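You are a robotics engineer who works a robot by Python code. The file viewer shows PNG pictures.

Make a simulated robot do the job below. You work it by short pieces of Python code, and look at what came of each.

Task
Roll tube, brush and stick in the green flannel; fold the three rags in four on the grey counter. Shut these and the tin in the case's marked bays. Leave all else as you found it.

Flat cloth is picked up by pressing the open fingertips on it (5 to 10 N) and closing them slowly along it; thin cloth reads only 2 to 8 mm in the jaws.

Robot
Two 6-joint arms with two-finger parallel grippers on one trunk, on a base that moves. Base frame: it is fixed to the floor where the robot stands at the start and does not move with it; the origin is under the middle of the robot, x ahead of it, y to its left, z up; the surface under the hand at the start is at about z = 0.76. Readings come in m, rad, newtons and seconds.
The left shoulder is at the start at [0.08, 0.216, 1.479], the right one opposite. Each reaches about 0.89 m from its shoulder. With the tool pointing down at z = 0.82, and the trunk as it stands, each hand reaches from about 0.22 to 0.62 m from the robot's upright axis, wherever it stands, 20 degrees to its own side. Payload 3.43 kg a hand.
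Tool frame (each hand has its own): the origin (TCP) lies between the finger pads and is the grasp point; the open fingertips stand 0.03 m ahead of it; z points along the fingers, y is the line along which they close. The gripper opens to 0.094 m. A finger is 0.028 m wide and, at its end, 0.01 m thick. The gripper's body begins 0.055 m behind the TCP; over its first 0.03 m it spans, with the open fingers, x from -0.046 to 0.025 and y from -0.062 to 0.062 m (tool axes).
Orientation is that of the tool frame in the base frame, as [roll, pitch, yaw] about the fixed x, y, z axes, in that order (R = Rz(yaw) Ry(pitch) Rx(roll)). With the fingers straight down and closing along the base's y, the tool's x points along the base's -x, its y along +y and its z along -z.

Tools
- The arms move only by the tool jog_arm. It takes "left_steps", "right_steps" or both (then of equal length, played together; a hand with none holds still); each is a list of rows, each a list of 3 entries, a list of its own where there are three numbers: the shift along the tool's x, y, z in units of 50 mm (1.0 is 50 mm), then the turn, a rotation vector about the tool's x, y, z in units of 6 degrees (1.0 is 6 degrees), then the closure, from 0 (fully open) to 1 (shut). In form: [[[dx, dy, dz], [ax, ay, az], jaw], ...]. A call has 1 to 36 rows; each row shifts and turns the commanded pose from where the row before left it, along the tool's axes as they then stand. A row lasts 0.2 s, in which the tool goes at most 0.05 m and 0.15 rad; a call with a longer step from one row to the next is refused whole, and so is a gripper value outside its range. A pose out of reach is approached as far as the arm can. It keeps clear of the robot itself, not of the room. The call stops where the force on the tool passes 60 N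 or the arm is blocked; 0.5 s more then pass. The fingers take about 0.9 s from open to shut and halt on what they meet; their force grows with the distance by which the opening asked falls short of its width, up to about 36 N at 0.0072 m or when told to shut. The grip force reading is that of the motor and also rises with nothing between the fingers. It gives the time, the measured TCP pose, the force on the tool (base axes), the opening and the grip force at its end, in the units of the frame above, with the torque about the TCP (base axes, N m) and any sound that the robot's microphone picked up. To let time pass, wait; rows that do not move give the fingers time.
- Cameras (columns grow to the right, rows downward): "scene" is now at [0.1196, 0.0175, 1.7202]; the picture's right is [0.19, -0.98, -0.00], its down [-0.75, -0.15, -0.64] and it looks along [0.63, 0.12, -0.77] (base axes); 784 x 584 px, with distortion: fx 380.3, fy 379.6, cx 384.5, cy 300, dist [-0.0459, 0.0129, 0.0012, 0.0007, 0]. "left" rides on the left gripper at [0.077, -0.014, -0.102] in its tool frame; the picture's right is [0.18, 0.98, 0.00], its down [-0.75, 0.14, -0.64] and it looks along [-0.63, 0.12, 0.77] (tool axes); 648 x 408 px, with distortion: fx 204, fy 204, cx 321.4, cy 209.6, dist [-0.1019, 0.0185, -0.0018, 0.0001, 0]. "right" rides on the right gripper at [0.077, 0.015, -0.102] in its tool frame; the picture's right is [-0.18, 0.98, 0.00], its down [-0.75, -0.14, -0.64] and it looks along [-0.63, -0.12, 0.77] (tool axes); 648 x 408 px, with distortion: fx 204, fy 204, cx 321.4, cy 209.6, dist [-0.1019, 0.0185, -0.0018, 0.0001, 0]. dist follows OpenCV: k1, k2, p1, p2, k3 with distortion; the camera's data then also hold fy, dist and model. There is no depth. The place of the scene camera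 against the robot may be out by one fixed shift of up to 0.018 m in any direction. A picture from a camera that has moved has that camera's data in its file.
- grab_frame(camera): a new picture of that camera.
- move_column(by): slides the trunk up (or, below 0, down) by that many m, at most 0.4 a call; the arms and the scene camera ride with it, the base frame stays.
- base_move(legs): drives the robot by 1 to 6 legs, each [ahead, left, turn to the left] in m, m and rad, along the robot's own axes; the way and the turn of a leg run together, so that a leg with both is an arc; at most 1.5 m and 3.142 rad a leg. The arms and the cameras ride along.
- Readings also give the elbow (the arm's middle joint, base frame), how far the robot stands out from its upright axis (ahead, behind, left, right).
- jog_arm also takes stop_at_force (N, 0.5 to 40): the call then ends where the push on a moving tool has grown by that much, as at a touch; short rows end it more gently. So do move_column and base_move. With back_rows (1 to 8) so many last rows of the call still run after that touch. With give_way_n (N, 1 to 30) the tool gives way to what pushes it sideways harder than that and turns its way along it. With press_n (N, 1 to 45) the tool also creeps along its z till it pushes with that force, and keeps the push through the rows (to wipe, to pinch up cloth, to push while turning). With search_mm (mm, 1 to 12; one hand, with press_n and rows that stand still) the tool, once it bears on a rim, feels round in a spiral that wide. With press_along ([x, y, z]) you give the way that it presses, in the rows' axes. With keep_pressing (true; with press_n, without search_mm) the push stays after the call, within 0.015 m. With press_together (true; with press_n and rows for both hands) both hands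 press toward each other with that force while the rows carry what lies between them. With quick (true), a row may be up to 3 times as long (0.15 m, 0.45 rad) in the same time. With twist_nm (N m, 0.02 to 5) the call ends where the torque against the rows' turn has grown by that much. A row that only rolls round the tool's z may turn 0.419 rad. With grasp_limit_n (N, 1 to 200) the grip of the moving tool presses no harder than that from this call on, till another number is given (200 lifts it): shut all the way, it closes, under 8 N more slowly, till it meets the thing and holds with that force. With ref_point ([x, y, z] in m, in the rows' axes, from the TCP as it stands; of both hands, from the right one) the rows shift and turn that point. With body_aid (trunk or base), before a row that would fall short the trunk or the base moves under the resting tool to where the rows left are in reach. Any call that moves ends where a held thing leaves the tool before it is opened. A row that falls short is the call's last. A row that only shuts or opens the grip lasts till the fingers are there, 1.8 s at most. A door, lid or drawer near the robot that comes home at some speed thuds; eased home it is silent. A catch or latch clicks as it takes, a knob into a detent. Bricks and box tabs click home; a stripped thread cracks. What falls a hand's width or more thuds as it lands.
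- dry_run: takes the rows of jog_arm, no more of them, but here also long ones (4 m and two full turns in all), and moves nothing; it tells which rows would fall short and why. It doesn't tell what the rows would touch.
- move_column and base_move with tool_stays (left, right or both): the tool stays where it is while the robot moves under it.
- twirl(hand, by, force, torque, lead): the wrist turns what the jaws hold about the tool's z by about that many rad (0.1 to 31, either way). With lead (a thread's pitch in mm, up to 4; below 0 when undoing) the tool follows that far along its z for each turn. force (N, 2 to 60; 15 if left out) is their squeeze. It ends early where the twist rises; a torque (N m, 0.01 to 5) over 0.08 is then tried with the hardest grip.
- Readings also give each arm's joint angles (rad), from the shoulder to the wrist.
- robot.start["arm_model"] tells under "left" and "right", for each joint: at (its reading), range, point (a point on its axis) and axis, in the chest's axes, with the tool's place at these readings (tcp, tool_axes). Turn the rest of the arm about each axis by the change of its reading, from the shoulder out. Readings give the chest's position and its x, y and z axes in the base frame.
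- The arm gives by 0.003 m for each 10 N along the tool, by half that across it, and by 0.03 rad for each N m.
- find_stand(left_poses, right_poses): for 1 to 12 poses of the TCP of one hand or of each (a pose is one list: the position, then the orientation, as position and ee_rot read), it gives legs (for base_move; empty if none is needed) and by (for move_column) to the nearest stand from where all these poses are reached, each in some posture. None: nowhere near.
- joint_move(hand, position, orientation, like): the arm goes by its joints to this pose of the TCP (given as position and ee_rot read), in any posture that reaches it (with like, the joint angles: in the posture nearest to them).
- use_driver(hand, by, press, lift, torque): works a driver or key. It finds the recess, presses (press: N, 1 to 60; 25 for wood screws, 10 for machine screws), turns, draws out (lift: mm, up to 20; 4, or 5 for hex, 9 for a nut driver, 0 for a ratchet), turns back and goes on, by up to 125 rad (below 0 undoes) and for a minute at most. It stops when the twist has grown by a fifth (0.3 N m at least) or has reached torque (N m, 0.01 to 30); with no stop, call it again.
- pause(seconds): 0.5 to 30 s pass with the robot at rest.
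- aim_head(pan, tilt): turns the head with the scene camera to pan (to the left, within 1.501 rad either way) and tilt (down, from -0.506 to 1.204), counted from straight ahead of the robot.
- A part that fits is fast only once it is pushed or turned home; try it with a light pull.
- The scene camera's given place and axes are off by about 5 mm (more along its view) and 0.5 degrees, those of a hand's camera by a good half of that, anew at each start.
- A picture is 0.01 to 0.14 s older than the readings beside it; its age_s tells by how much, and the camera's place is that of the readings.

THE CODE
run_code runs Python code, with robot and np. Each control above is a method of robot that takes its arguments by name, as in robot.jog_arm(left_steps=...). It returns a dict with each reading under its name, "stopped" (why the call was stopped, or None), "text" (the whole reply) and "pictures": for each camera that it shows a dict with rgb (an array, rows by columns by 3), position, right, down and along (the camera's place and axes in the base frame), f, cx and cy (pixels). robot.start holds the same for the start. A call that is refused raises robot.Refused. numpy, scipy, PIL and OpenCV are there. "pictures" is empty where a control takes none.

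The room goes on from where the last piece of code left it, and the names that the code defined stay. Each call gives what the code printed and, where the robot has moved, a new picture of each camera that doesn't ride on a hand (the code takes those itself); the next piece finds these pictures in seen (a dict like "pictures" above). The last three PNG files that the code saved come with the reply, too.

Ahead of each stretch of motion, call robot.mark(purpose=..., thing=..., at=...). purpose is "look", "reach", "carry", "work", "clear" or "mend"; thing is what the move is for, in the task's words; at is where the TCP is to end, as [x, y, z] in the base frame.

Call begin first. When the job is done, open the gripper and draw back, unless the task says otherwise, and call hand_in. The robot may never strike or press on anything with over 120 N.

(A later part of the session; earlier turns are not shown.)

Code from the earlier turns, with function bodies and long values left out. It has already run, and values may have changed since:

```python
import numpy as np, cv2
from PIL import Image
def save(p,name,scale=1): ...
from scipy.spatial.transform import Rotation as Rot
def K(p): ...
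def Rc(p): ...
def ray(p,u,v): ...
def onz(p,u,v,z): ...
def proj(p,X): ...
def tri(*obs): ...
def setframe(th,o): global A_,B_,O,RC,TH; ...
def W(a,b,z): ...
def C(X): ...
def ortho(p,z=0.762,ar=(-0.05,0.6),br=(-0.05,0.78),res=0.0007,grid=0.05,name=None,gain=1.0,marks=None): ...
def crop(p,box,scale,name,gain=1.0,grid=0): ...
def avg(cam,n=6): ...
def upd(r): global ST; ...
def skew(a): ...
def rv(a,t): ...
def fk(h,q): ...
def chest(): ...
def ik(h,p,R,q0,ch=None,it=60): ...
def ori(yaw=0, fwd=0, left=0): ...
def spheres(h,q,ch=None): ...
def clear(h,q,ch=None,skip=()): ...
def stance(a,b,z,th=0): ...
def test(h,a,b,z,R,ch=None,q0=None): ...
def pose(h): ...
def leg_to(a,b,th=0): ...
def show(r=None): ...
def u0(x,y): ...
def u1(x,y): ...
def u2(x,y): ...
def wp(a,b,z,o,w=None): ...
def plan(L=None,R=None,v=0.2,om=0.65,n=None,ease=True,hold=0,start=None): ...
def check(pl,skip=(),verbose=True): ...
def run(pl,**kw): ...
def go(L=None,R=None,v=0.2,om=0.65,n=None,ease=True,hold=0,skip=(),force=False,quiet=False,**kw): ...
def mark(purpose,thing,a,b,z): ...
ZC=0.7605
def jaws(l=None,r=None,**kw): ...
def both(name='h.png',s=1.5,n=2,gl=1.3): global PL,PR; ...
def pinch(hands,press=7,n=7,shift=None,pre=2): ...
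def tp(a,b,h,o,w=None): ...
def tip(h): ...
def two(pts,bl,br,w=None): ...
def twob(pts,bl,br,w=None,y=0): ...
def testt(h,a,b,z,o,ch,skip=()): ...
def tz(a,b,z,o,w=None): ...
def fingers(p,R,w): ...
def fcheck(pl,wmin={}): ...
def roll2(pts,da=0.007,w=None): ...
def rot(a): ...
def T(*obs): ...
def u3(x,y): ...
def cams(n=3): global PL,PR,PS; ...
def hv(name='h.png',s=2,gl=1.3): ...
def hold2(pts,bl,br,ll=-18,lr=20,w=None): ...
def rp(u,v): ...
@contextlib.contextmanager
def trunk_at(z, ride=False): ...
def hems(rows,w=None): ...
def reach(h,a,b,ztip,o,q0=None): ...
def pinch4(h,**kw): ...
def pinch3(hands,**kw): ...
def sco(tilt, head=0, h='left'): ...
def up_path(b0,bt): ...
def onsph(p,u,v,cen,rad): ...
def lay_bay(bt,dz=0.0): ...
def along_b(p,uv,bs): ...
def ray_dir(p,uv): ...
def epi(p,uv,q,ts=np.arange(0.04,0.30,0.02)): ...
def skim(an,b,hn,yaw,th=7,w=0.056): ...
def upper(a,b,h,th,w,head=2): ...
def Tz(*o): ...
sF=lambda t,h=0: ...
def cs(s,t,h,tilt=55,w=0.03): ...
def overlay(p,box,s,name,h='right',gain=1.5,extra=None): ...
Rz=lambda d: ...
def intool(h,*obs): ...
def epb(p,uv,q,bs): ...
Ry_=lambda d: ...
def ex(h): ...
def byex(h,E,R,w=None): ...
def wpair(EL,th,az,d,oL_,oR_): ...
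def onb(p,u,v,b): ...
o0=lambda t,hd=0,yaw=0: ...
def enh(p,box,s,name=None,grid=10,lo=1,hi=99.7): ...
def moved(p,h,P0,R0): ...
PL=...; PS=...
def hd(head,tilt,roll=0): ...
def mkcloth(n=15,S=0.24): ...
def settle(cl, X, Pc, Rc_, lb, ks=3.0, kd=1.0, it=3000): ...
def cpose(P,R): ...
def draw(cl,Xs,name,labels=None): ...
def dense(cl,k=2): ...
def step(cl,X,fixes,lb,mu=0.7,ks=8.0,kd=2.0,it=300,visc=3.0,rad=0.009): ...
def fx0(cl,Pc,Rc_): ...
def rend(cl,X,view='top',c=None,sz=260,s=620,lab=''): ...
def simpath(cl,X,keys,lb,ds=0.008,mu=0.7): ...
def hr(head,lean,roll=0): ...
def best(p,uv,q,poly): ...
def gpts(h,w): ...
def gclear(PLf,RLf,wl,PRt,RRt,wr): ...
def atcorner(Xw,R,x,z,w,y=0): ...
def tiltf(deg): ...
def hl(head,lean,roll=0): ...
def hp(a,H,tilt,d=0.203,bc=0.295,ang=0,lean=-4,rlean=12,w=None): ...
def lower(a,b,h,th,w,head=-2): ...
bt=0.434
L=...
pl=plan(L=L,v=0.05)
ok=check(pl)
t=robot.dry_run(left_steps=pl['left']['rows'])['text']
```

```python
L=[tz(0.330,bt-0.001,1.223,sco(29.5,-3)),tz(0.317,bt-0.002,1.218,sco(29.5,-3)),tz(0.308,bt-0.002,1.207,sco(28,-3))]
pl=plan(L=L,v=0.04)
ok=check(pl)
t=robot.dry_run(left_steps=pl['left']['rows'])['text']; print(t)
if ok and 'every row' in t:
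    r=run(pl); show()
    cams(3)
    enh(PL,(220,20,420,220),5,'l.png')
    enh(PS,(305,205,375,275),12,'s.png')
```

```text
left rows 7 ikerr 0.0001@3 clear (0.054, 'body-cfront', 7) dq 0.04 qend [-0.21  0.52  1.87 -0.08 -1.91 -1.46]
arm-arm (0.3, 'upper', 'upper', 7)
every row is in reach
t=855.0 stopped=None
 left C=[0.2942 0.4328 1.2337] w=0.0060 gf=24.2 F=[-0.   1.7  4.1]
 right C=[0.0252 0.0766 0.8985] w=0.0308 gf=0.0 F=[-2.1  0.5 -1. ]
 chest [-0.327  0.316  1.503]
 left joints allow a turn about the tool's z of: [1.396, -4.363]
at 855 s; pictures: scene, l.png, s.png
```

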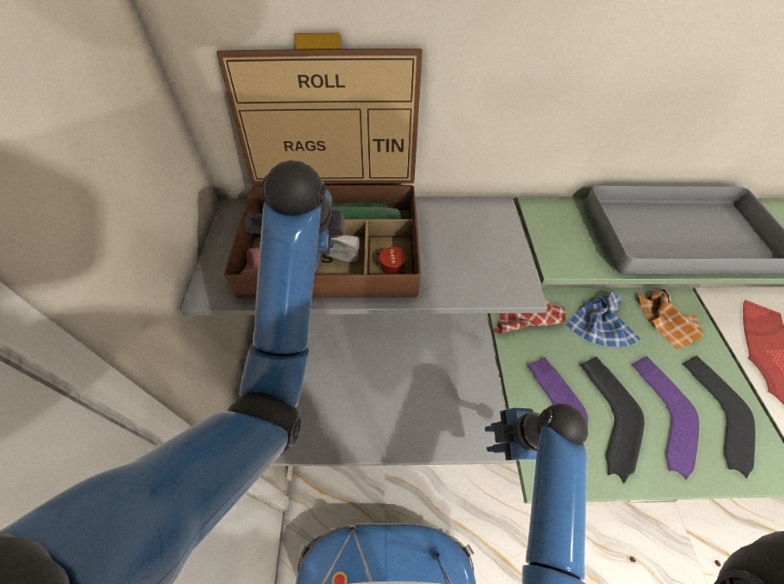

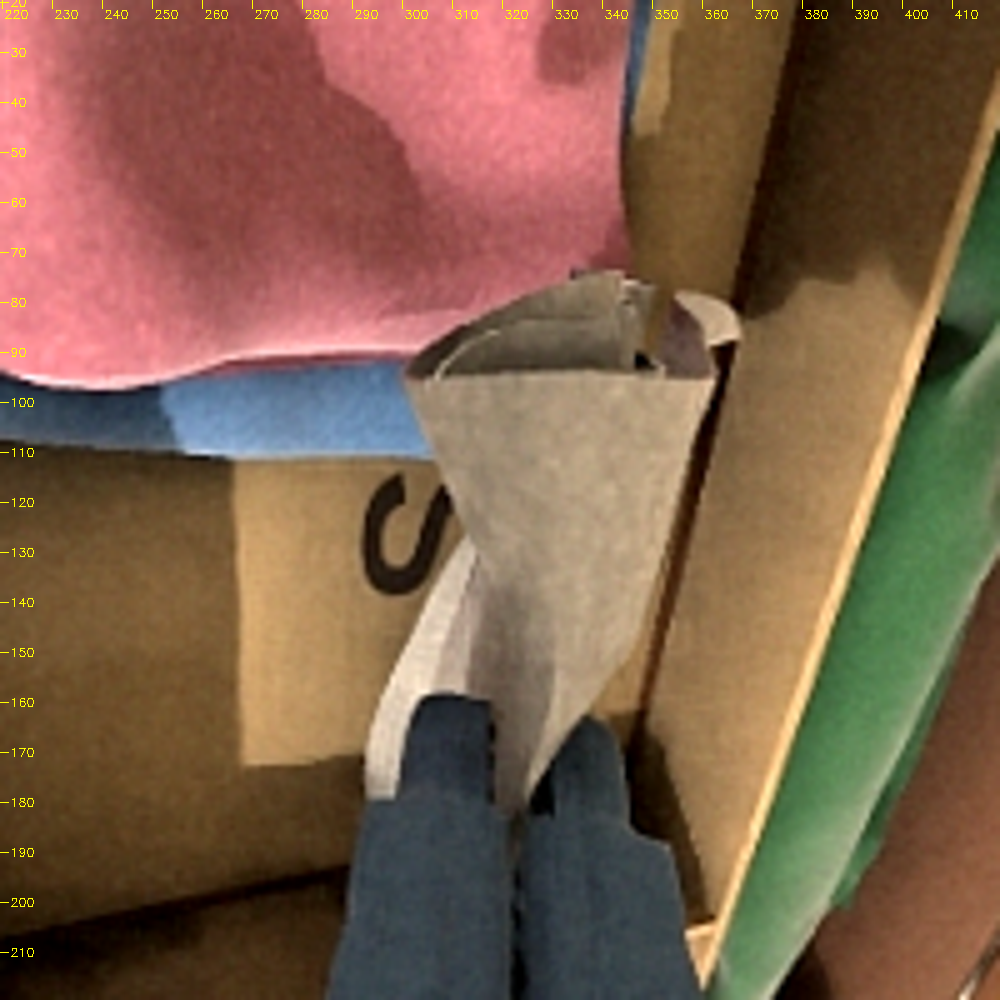

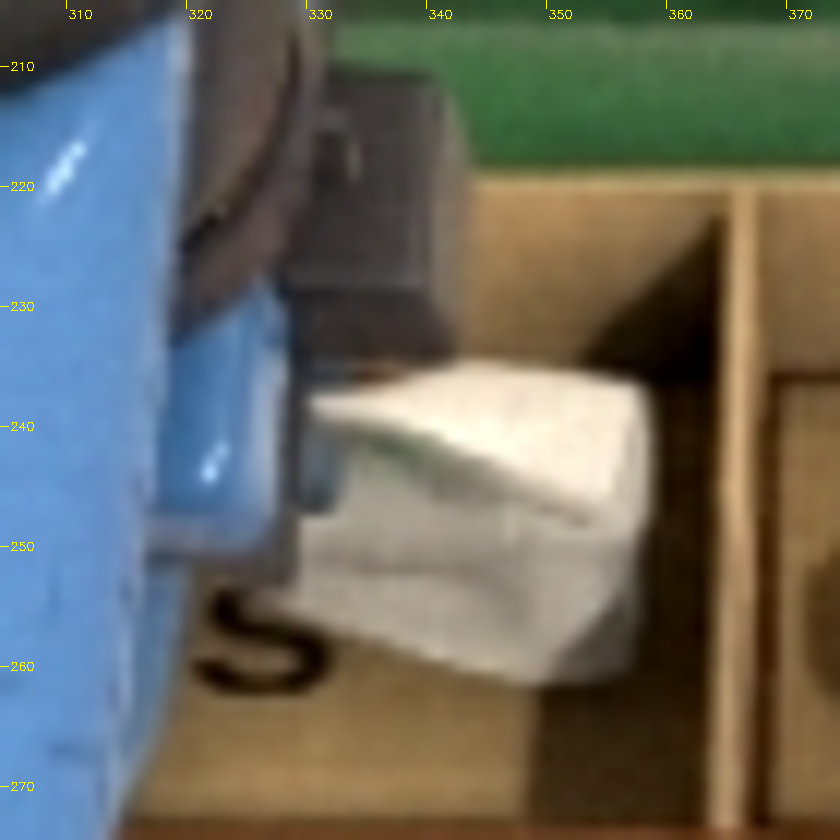

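```python
print(tip('left')+[0,0,ZC])
print(Tz((PS,350,261.5),(PL,293,170)), Tz((PS,350,261.5),(PL,293,176)),Tz((PS,340,259.3),(PL,299,152)),Tz((PS,330,256),(PL,310,132)))
for z_ in (1.138,1.145,1.155,1.165):
    print(z_,[C(onz(PL,u,v,z_)).round(3)[:2] for u,v in((367,84),(335,74),(312,128),(299,152),(293,172))], [C(onz(PS,u,v,z_)).round(3)[:2] for u,v in((328,255),(340,259.3),(350,261.5),(357,260))])
cams(6)
enh(PL,(270,60,380,200),7,'l.png')
enh(PS,(315,228,365,270),20,'s.png')
```

```text
[0.3084 0.432  1.2073]
(array([0.32 , 0.39 , 1.131]), [0.001, 0.001]) (array([0.315, 0.389, 1.139]), [0.0007, 0.0007]) (array([0.325, 0.412, 1.132]), [0.0011, 0.0011]) (array([0.336, 0.434, 1.132]), [0.0006, 0.0006])
1.138 [array([0.389, 0.484]), array([0.35, 0.49]), array([0.333, 0.441]), array([0.321, 0.416]), array([0.316, 0.393])] [array([0.333, 0.437]), array([0.321, 0.411]), array([0.315, 0.389]), array([0.319, 0.375])]
1.145 [array([0.383, 0.485]), array([0.346, 0.491]), array([0.33 , 0.444]), array([0.318, 0.42 ]), array([0.313, 0.398])] [array([0.327, 0.436]), array([0.315, 0.41 ]), array([0.309, 0.388]), array([0.313, 0.374])]
1.155 [array([0.375, 0.487]), array([0.34 , 0.492]), array([0.324, 0.448]), array([0.313, 0.426]), array([0.308, 0.405])] [array([0.318, 0.434]), array([0.306, 0.408]), array([0.3  , 0.387]), array([0.304, 0.373])]
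1.165 [array([0.367, 0.488]), array([0.333, 0.494]), array([0.319, 0.452]), array([0.309, 0.431]), array([0.304, 0.411])] [array([0.309, 0.432]), array([0.297, 0.406]), array([0.291, 0.386]), array([0.295, 0.372])]
at 855 s; pictures: l.png, s.png
```

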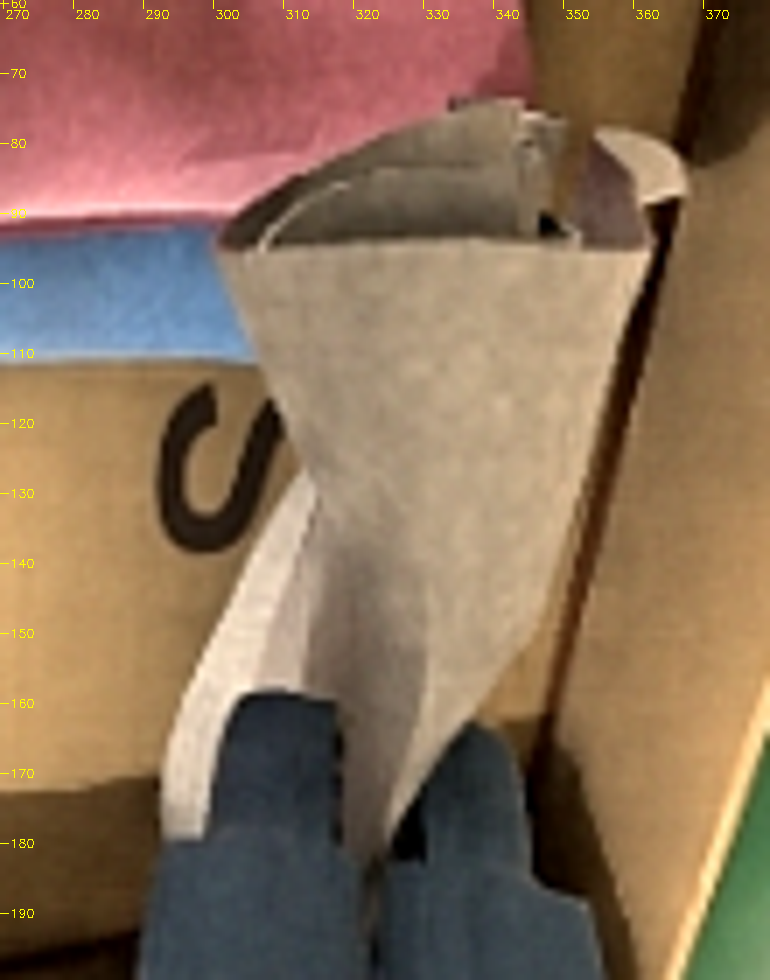

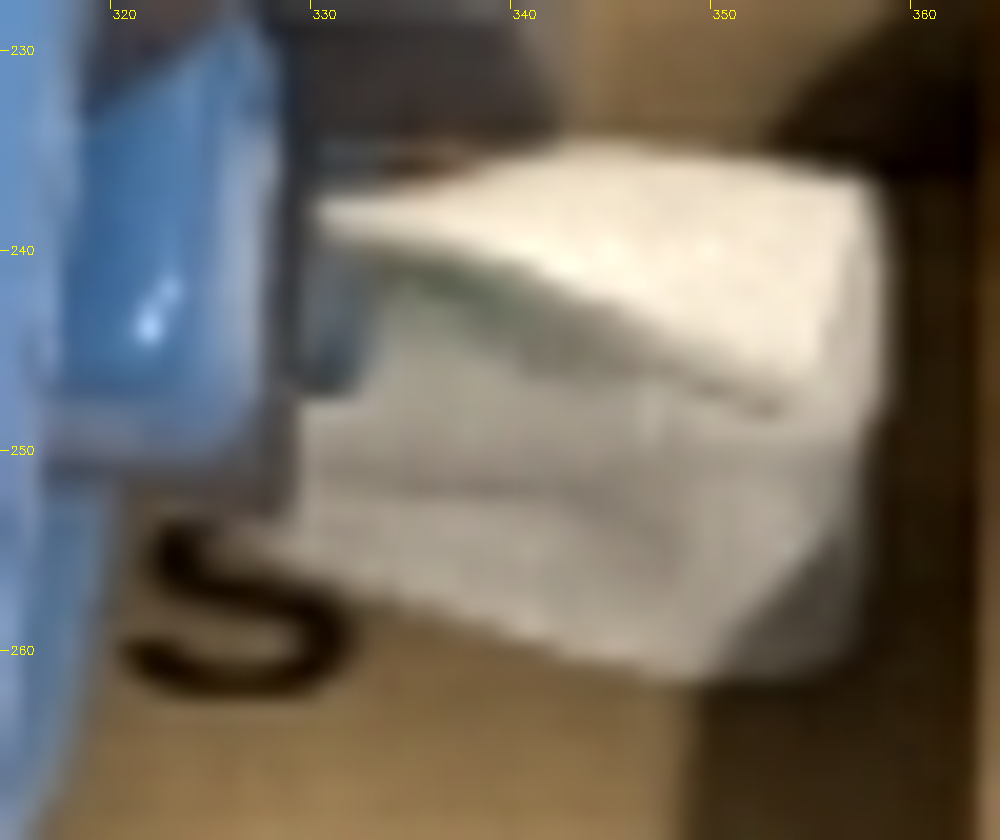

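```python
mark('carry','white rag',0.295,0.433,1.168)
L=[tz(0.325,bt-0.001,1.216,sco(28,-2)),tz(0.347,bt,1.226,sco(28,-1)),tz(0.366,bt,1.231,sco(27,0)),tz(0.373,bt,1.227,sco(25.5,0))]
pl=plan(L=L,v=0.05)
ok=check(pl)
t=robot.dry_run(left_steps=pl['left']['rows'])['text']; print(t)
if ok and 'every row' in t:
    r=run(pl); show()
    cams(4)
    enh(PL,(220,20,420,220),5,'l.png')
    enh(PS,(305,195,375,265),12,'s.png')
```

```text
left rows 9 ikerr 0.0001@9 clear (0.054, 'body-cfront', 0) dq 0.04 qend [-0.19  0.72  1.58 -0.08 -1.86 -1.43]
arm-arm (0.3, 'upper', 'upper', 0)
every row is in reach
t=857.2 stopped=None
 left C=[0.3605 0.4346 1.254 ] w=0.0060 gf=23.9 F=[-2.6  1.3  1.5]
 right C=[0.0252 0.0766 0.8984] w=0.0308 gf=0.0 F=[-2.1  0.5 -1. ]
 chest [-0.327  0.316  1.503]
 left joints allow a turn about the tool's z of: [1.571, -4.363]
at 857 s; pictures: scene, l.png, s.png
```

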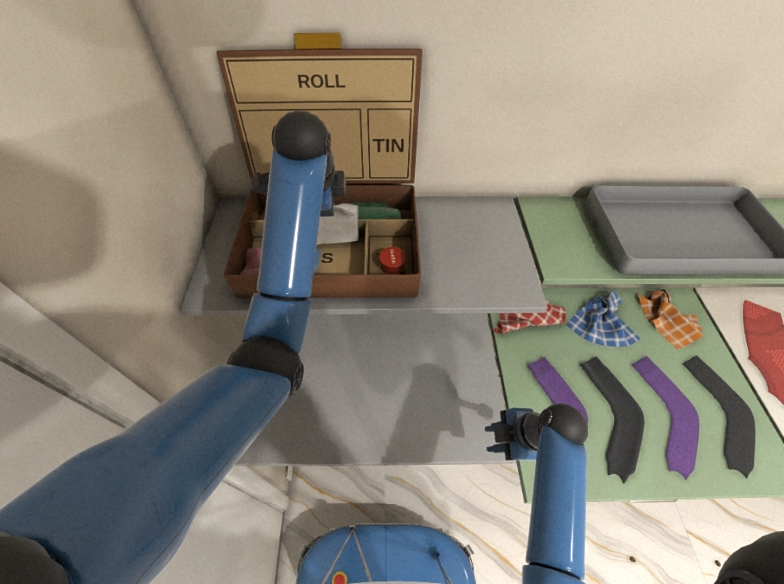

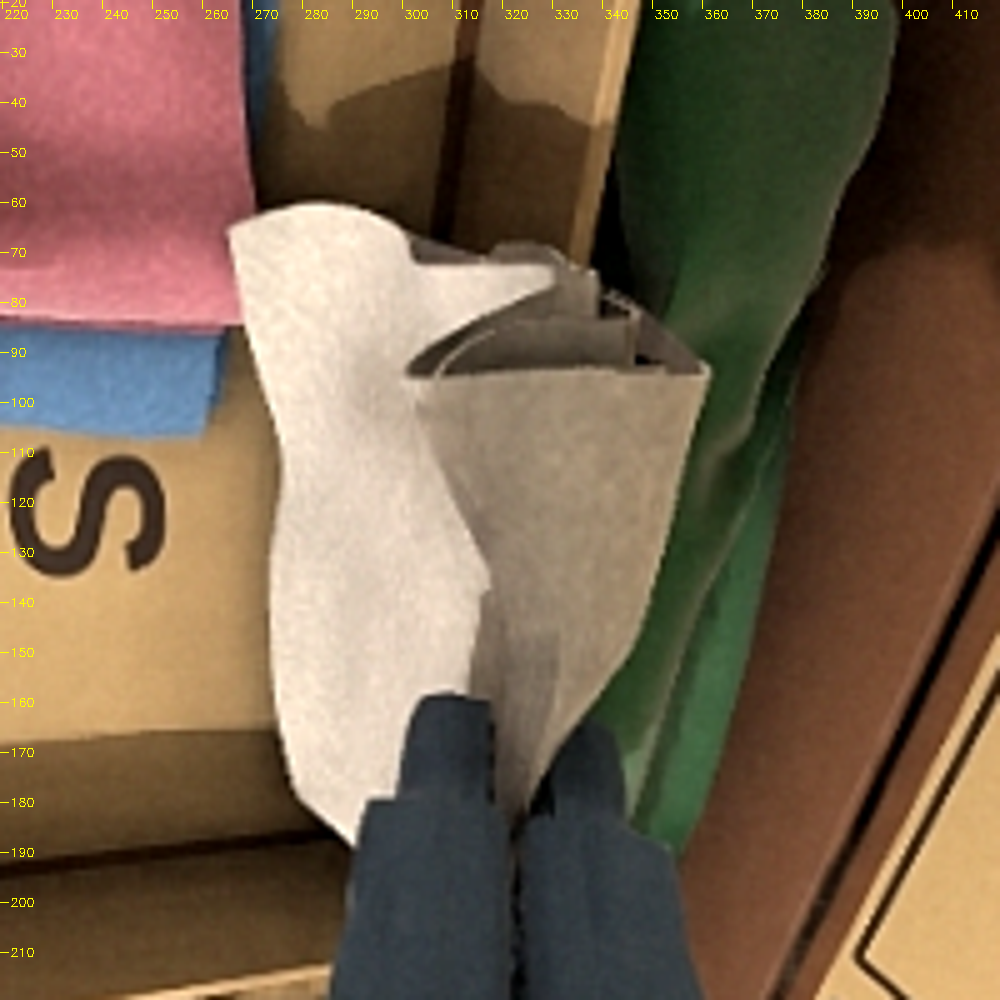

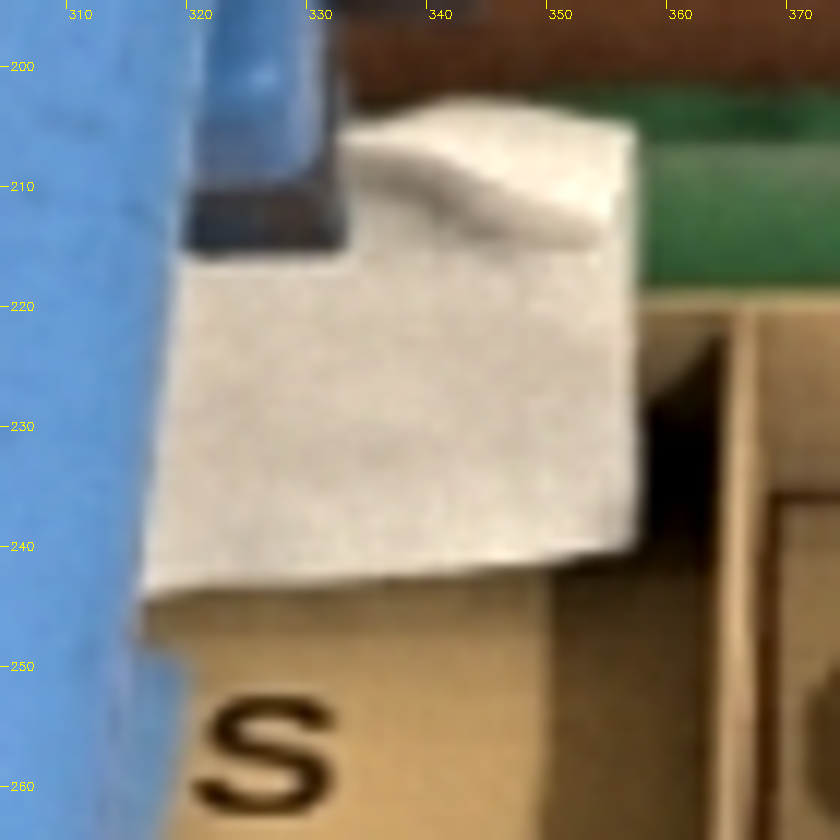

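```python
print(tip('left')+[0,0,ZC])
print(Tz((PS,357.3,240.2),(PL,278.5,179)),Tz((PS,340,242.6),(PL,273.5,140)),Tz((PS,320,243.7),(PL,275,104)))
for z_ in (1.138,1.145,1.155,1.165):
    print(z_,[C(onz(PL,u,v,z_)).round(3)[:2] for u,v in((265.5,65.5),(283,60),(300,67),(276,112),(273.5,140),(278.5,179))])
Image.fromarray(PL['rgb']).resize((1296,816),Image.LANCZOS).save('l.png')
```

```text
[0.3733 0.4346 1.2269]
(array([0.37 , 0.377, 1.143]), [0.0019, 0.0019]) (array([0.366, 0.418, 1.135]), [0.006, 0.006]) (array([0.362, 0.459, 1.14 ]), [0.0027, 0.0027])
1.138 [array([0.35 , 0.492]), array([0.365, 0.498]), array([0.381, 0.494]), array([0.362, 0.453]), array([0.361, 0.425]), array([0.37 , 0.376])]
1.145 [array([0.349, 0.492]), array([0.363, 0.498]), array([0.379, 0.495]), array([0.36 , 0.455]), array([0.359, 0.428]), array([0.368, 0.38 ])]
1.155 [array([0.346, 0.493]), array([0.36 , 0.499]), array([0.375, 0.496]), array([0.357, 0.458]), array([0.356, 0.432]), array([0.364, 0.387])]
1.165 [array([0.344, 0.494]), array([0.357, 0.499]), array([0.371, 0.497]), array([0.354, 0.461]), array([0.354, 0.436]), array([0.361, 0.394])]
at 857 s; pictures: l.png
```

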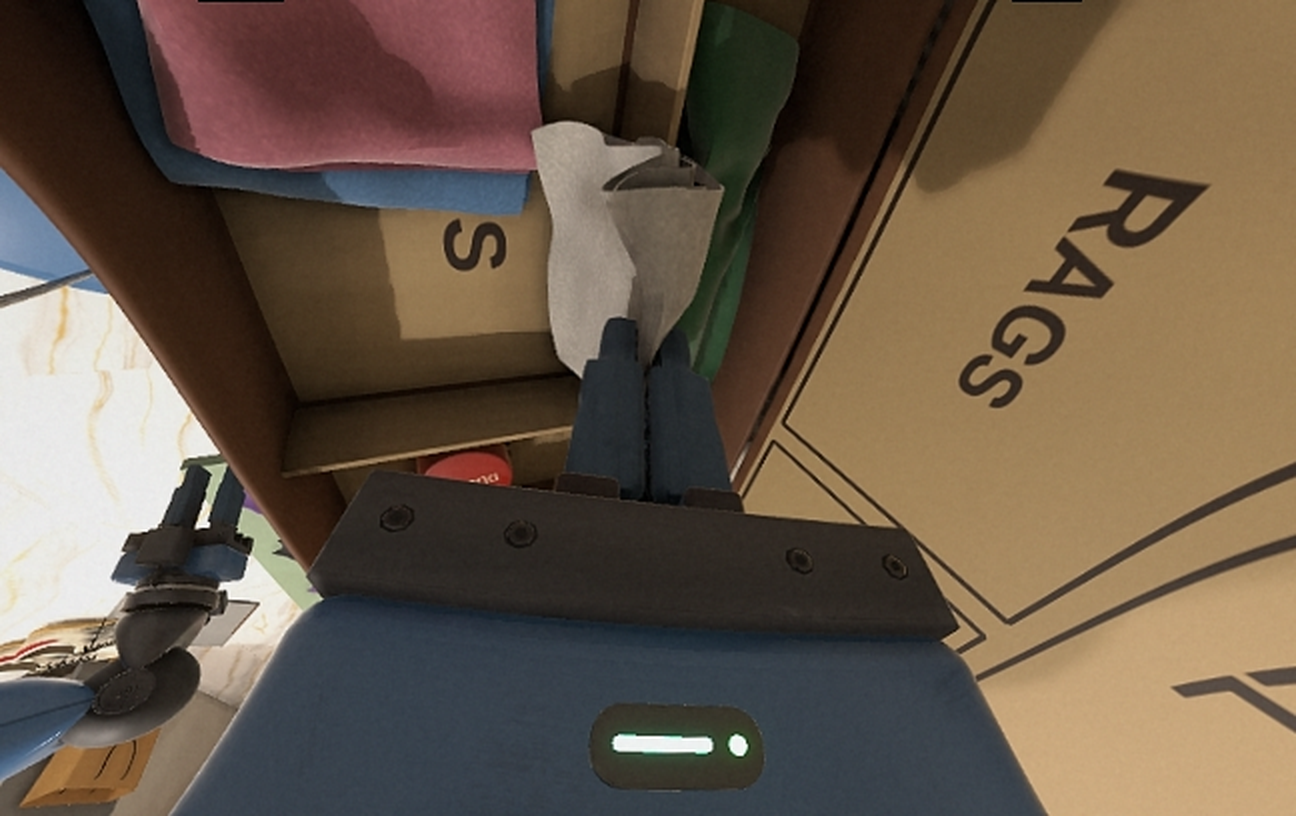

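```python
def roll_a(R,deg): # + lowers the right (-b) side
    return Rot.from_rotvec(np.radians(deg)*A_).as_matrix()@R
Rt=roll_a(sco(25,0),3)
print((RC.T@Rt[:,0]).round(3))
L=[tz(0.361,bt,1.2205,roll_a(sco(25.5,0),2.5)),tz(0.346,bt-0.001,1.212,roll_a(sco(25.5,0),3)),tz(0.327,bt-0.001,1.200,roll_a(sco(25.5,0),3))]
pl=plan(L=L,v=0.07)
ok=check(pl)
t=robot.dry_run(left_steps=pl['left']['rows'])['text']; print(t)
if ok and 'every row' in t and (RC.T@Rt[:,0])[2]>0:
    r=run(pl); show()
    cams(4)
    enh(PL,(220,20,420,220),5,'l.png')
    enh(PS,(305,205,375,275),12,'s.png')
```

```text
[-0.     0.999  0.052]
left rows 5 ikerr 0.0000@5 clear (0.05, 'body-cfront', 5) dq 0.05 qend [-0.23  0.58  1.75 -0.15 -1.9  -1.43]
arm-arm (0.299, 'upper', 'upper', 5)
every row is in reach
t=858.5 stopped=None
 left C=[0.3134 0.4311 1.2272] w=0.0060 gf=24.3 F=[-0.7  0.5  1.1]
 right C=[0.0252 0.0765 0.8985] w=0.0308 gf=0.1 F=[-2.1  0.5 -1. ]
 chest [-0.327  0.316  1.503]
 left joints allow a turn about the tool's z of: [1.571, -4.363]
at 859 s; pictures: scene, l.png, s.png
```

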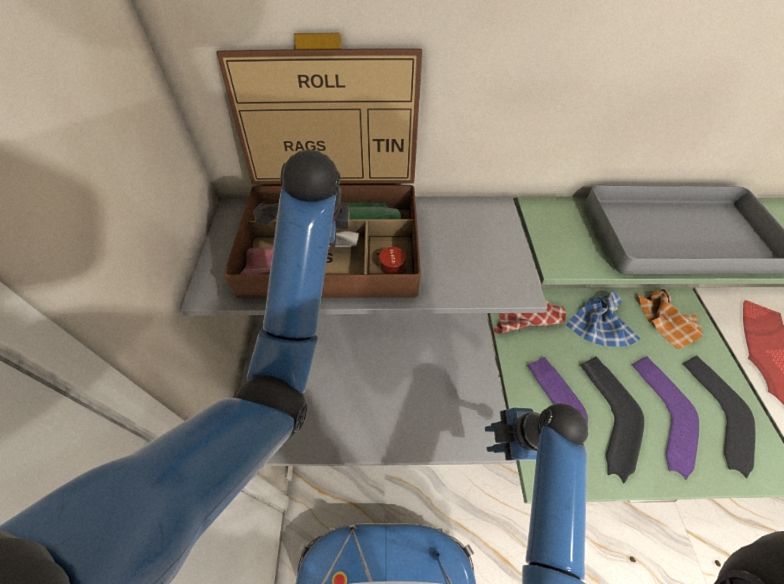

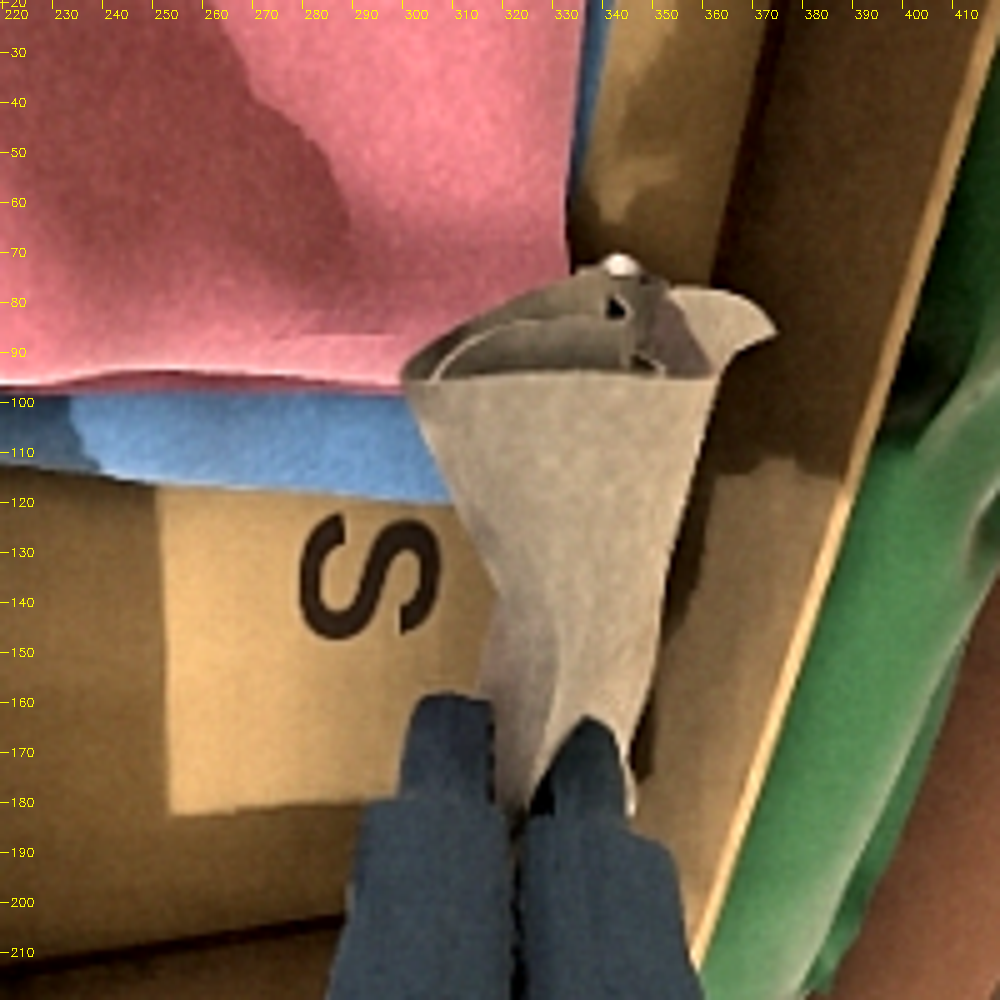

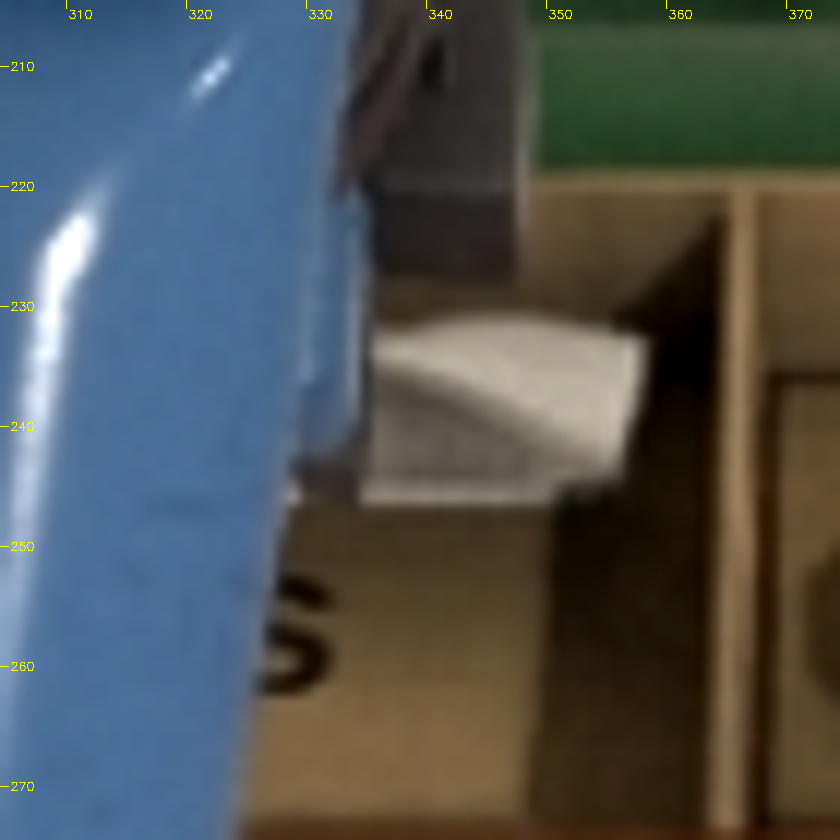

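```python
L=[tz(0.307,bt-0.001,1.196,roll_a(sco(26,0),2.5)),tz(0.292,bt-0.001,1.184,roll_a(sco(25,0),1.5)),tz(0.286,bt-0.001,1.170,roll_a(sco(22.5,0),0))]
pl=plan(L=L,v=0.06)
ok=check(pl)
t=robot.dry_run(left_steps=pl['left']['rows'])['text']; print(t)
if ok and 'every row' in t:
    r=run(pl); show()
    cams(4)
    enh(PL,(260,20,460,220),5,'l.png')
    enh(PS,(305,215,375,285),12,'s.png')
```

```text
left rows 6 ikerr 0.0000@1 clear (0.029, 'body-cfront', 6) dq 0.05 qend [-0.22  0.47  1.85 -0.09 -1.94 -1.4 ]
arm-arm (0.298, 'upper', 'upper', 3)
every row is in reach
t=860.1 stopped=None
 left C=[0.2748 0.4327 1.1971] w=0.0060 gf=24.5 F=[-0.8  1.2  3.3]
 right C=[0.0252 0.0765 0.8984] w=0.0308 gf=0.1 F=[-2.1  0.5 -1. ]
 chest [-0.327  0.316  1.503]
 left joints allow a turn about the tool's z of: [1.571, -4.363]
at 860 s; pictures: scene, l.png, s.png
```

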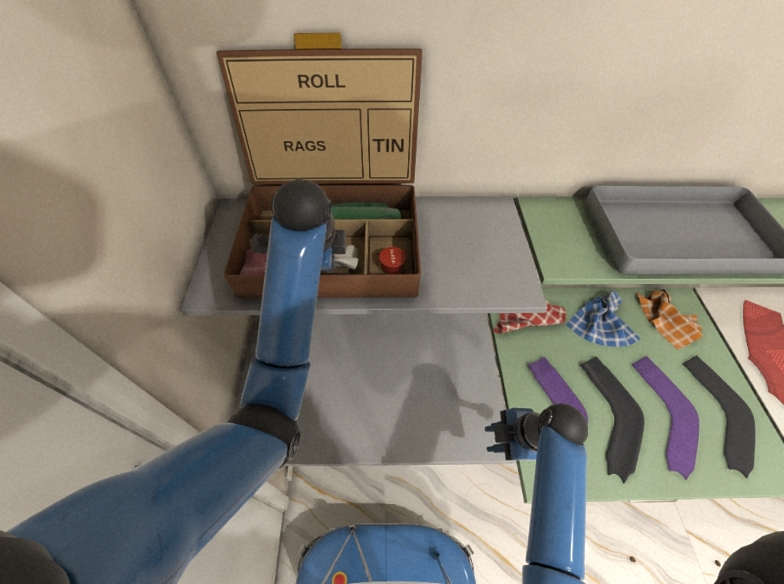

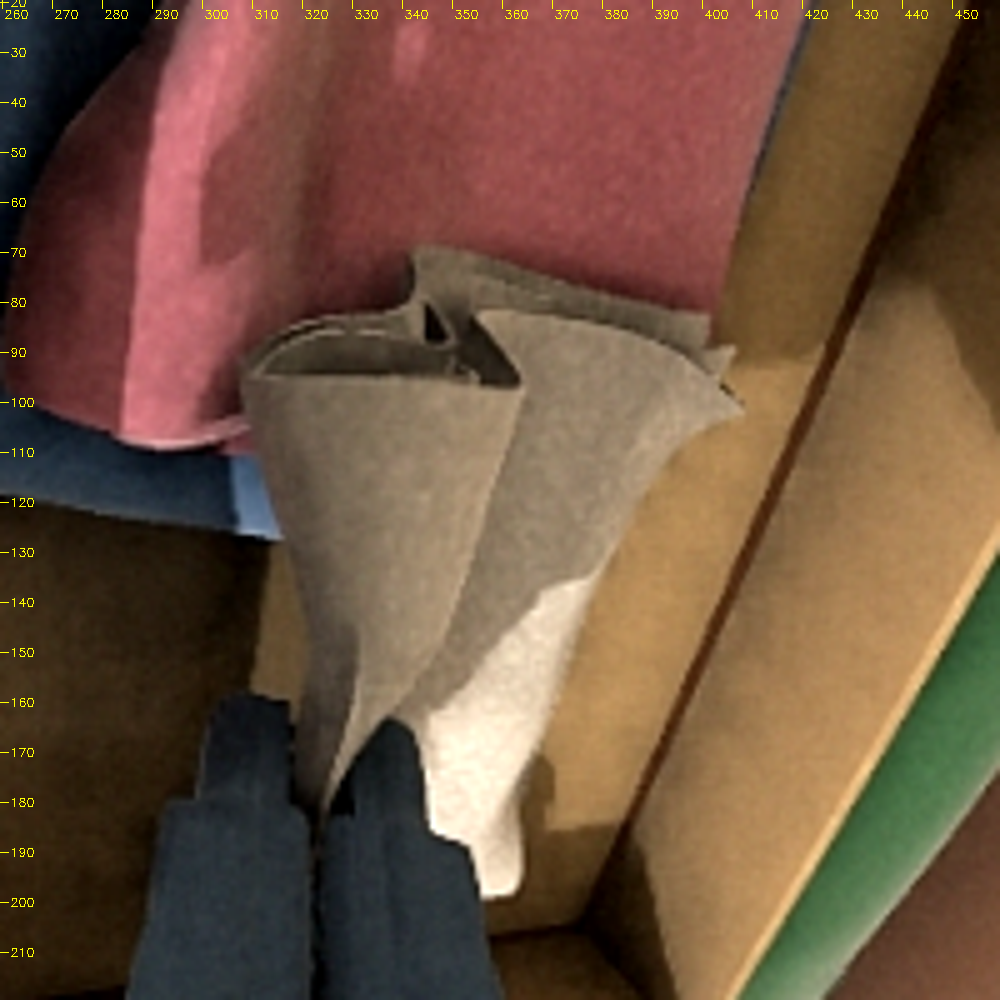

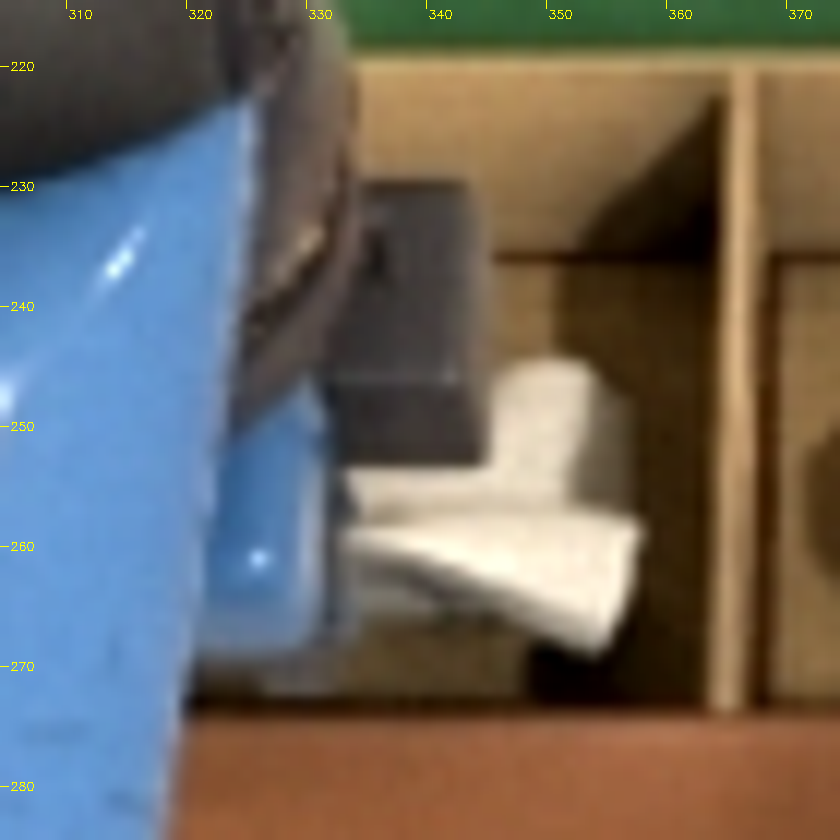

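```python
L=[tz(0.283,bt-0.001,1.162,sco(21.5,0))]
pl=plan(L=L,v=0.05)
ok=check(pl)
t=robot.dry_run(left_steps=pl['left']['rows'])['text']; print(t)
if ok and 'every row' in t:
    r=run(pl)
    mark('clear','white rag',0.262,bt,1.24)
    jaws(l=0.018); show()
    cams(3); enh(PL,(260,20,460,220),5,'l0.png')
    L=[tz(0.277,bt-0.001,1.180,sco(24.5,0)),tz(0.270,bt-0.001,1.198,sco(28,0)),tz(0.264,bt+0.004,1.228,sco(33.5,0))]
    pl=plan(L=L,v=0.05)
    ok=check(pl); t=robot.dry_run(left_steps=pl['left']['rows'])['text']; print(t)
    if ok and 'every row' in t:
        r=run(pl); show()
        cams(4)
        Image.fromarray(PL['rgb']).resize((1296,816),Image.LANCZOS).save('l.png')
        enh(PS,(305,215,375,285),12,'s.png')
```

```text
left rows 2 ikerr 0.0000@2 clear (0.024, 'body-cfront', 2) dq 0.00 qend [-0.22  0.46  1.84 -0.09 -1.94 -1.4 ]
arm-arm (0.299, 'upper', 'upper', 2)
every row is in reach
t=861.7 stopped=None
 left C=[0.2722 0.4337 1.19  ] w=0.0180 gf=0.1 F=[0.1 0.6 3.2]
 right C=[0.0251 0.0765 0.8984] w=0.0308 gf=0.0 F=[-2.1  0.5 -1.1]
 chest [-0.327  0.316  1.503]
 left joints allow a turn about the tool's z of: [1.571, -4.363]
left rows 8 ikerr 0.0001@7 clear (0.024, 'body-cfront', 0) dq 0.04 qend [-0.24  0.42  2.11 -0.14 -1.95 -1.42]
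arm-arm (0.297, 'upper', 'upper', 8)
every row is in reach
t=863.8 stopped=None
 left C=[0.247  0.4373 1.2535] w=0.0180 gf=0.1 F=[-0.6 -0.7  1. ]
 right C=[0.0251 0.0765 0.8985] w=0.0308 gf=0.1 F=[-2.   0.6 -1. ]
 chest [-0.328  0.316  1.503]
 left joints allow a turn about the tool's z of: [1.571, -4.363]
at 864 s; pictures: scene, l0.png, l.png, s.png
```

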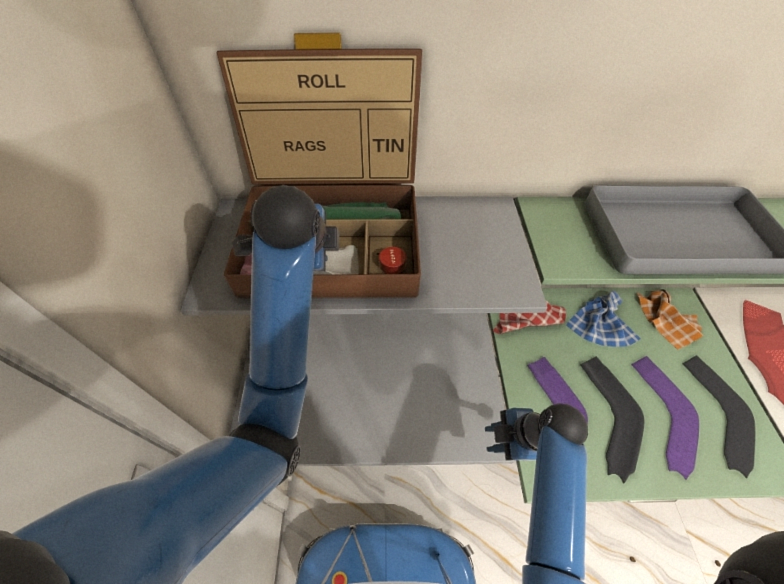

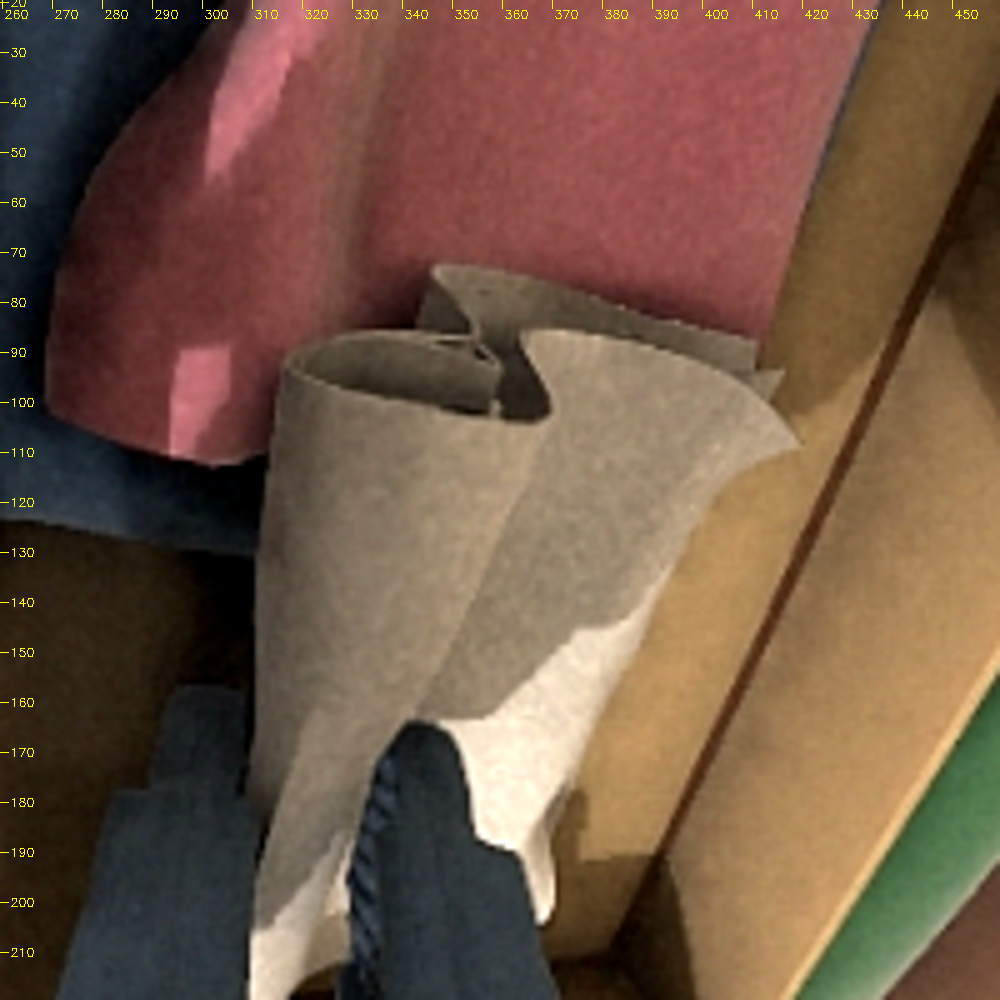

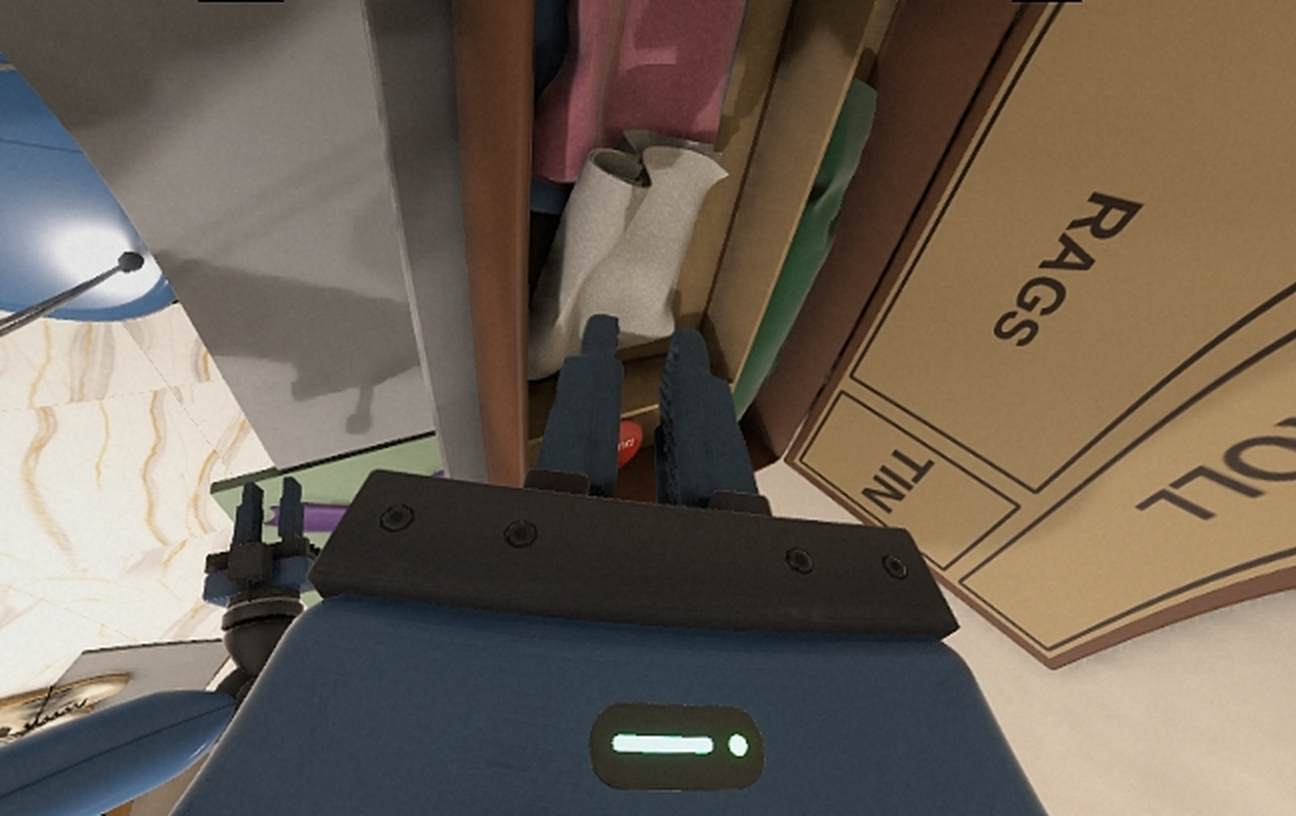

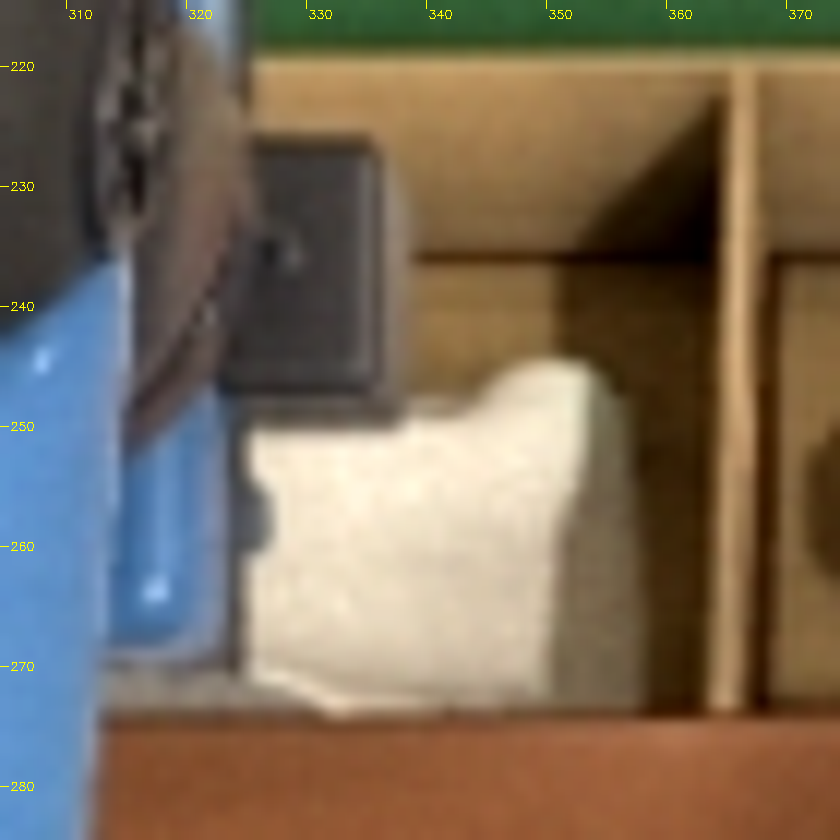

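```python
print(tip('left')+[0,0,ZC])
cams(6)
PLa=PL
enh(PL,(230,0,400,210),5,'l.png')
for z_ in (1.15,1.165,1.18,1.19):
    print(z_,[C(onz(PL,u,v,z_)).round(3)[:2] for u,v in((295,76),(324,91),(313,66),(363,86),(275,150),(267,188),(337,165),(268,70),(287,50),(288,10))])
```

```text
[0.2636 0.4372 1.2285]
1.15 [array([0.276, 0.49 ]), array([0.31, 0.48]), array([0.293, 0.5  ]), array([0.36 , 0.489]), array([0.262, 0.422]), array([0.254, 0.376]), array([0.352, 0.392]), array([0.252, 0.493]), array([0.267, 0.509]), array([0.265, 0.534])]
1.165 [array([0.268, 0.492]), array([0.299, 0.483]), array([0.284, 0.501]), array([0.345, 0.491]), array([0.255, 0.43 ]), array([0.248, 0.388]), array([0.337, 0.402]), array([0.246, 0.495]), array([0.259, 0.509]), array([0.258, 0.532])]
1.18 [array([0.26 , 0.494]), array([0.288, 0.486]), array([0.274, 0.502]), array([0.33 , 0.493]), array([0.248, 0.437]), array([0.242, 0.399]), array([0.323, 0.412]), array([0.24 , 0.496]), array([0.252, 0.51 ]), array([0.25 , 0.531])]
1.19 [array([0.255, 0.496]), array([0.281, 0.488]), array([0.268, 0.503]), array([0.32 , 0.495]), array([0.244, 0.442]), array([0.238, 0.407]), array([0.314, 0.419]), array([0.235, 0.498]), array([0.247, 0.51 ]), array([0.246, 0.53 ])]
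at 864 s; pictures: l.png
```

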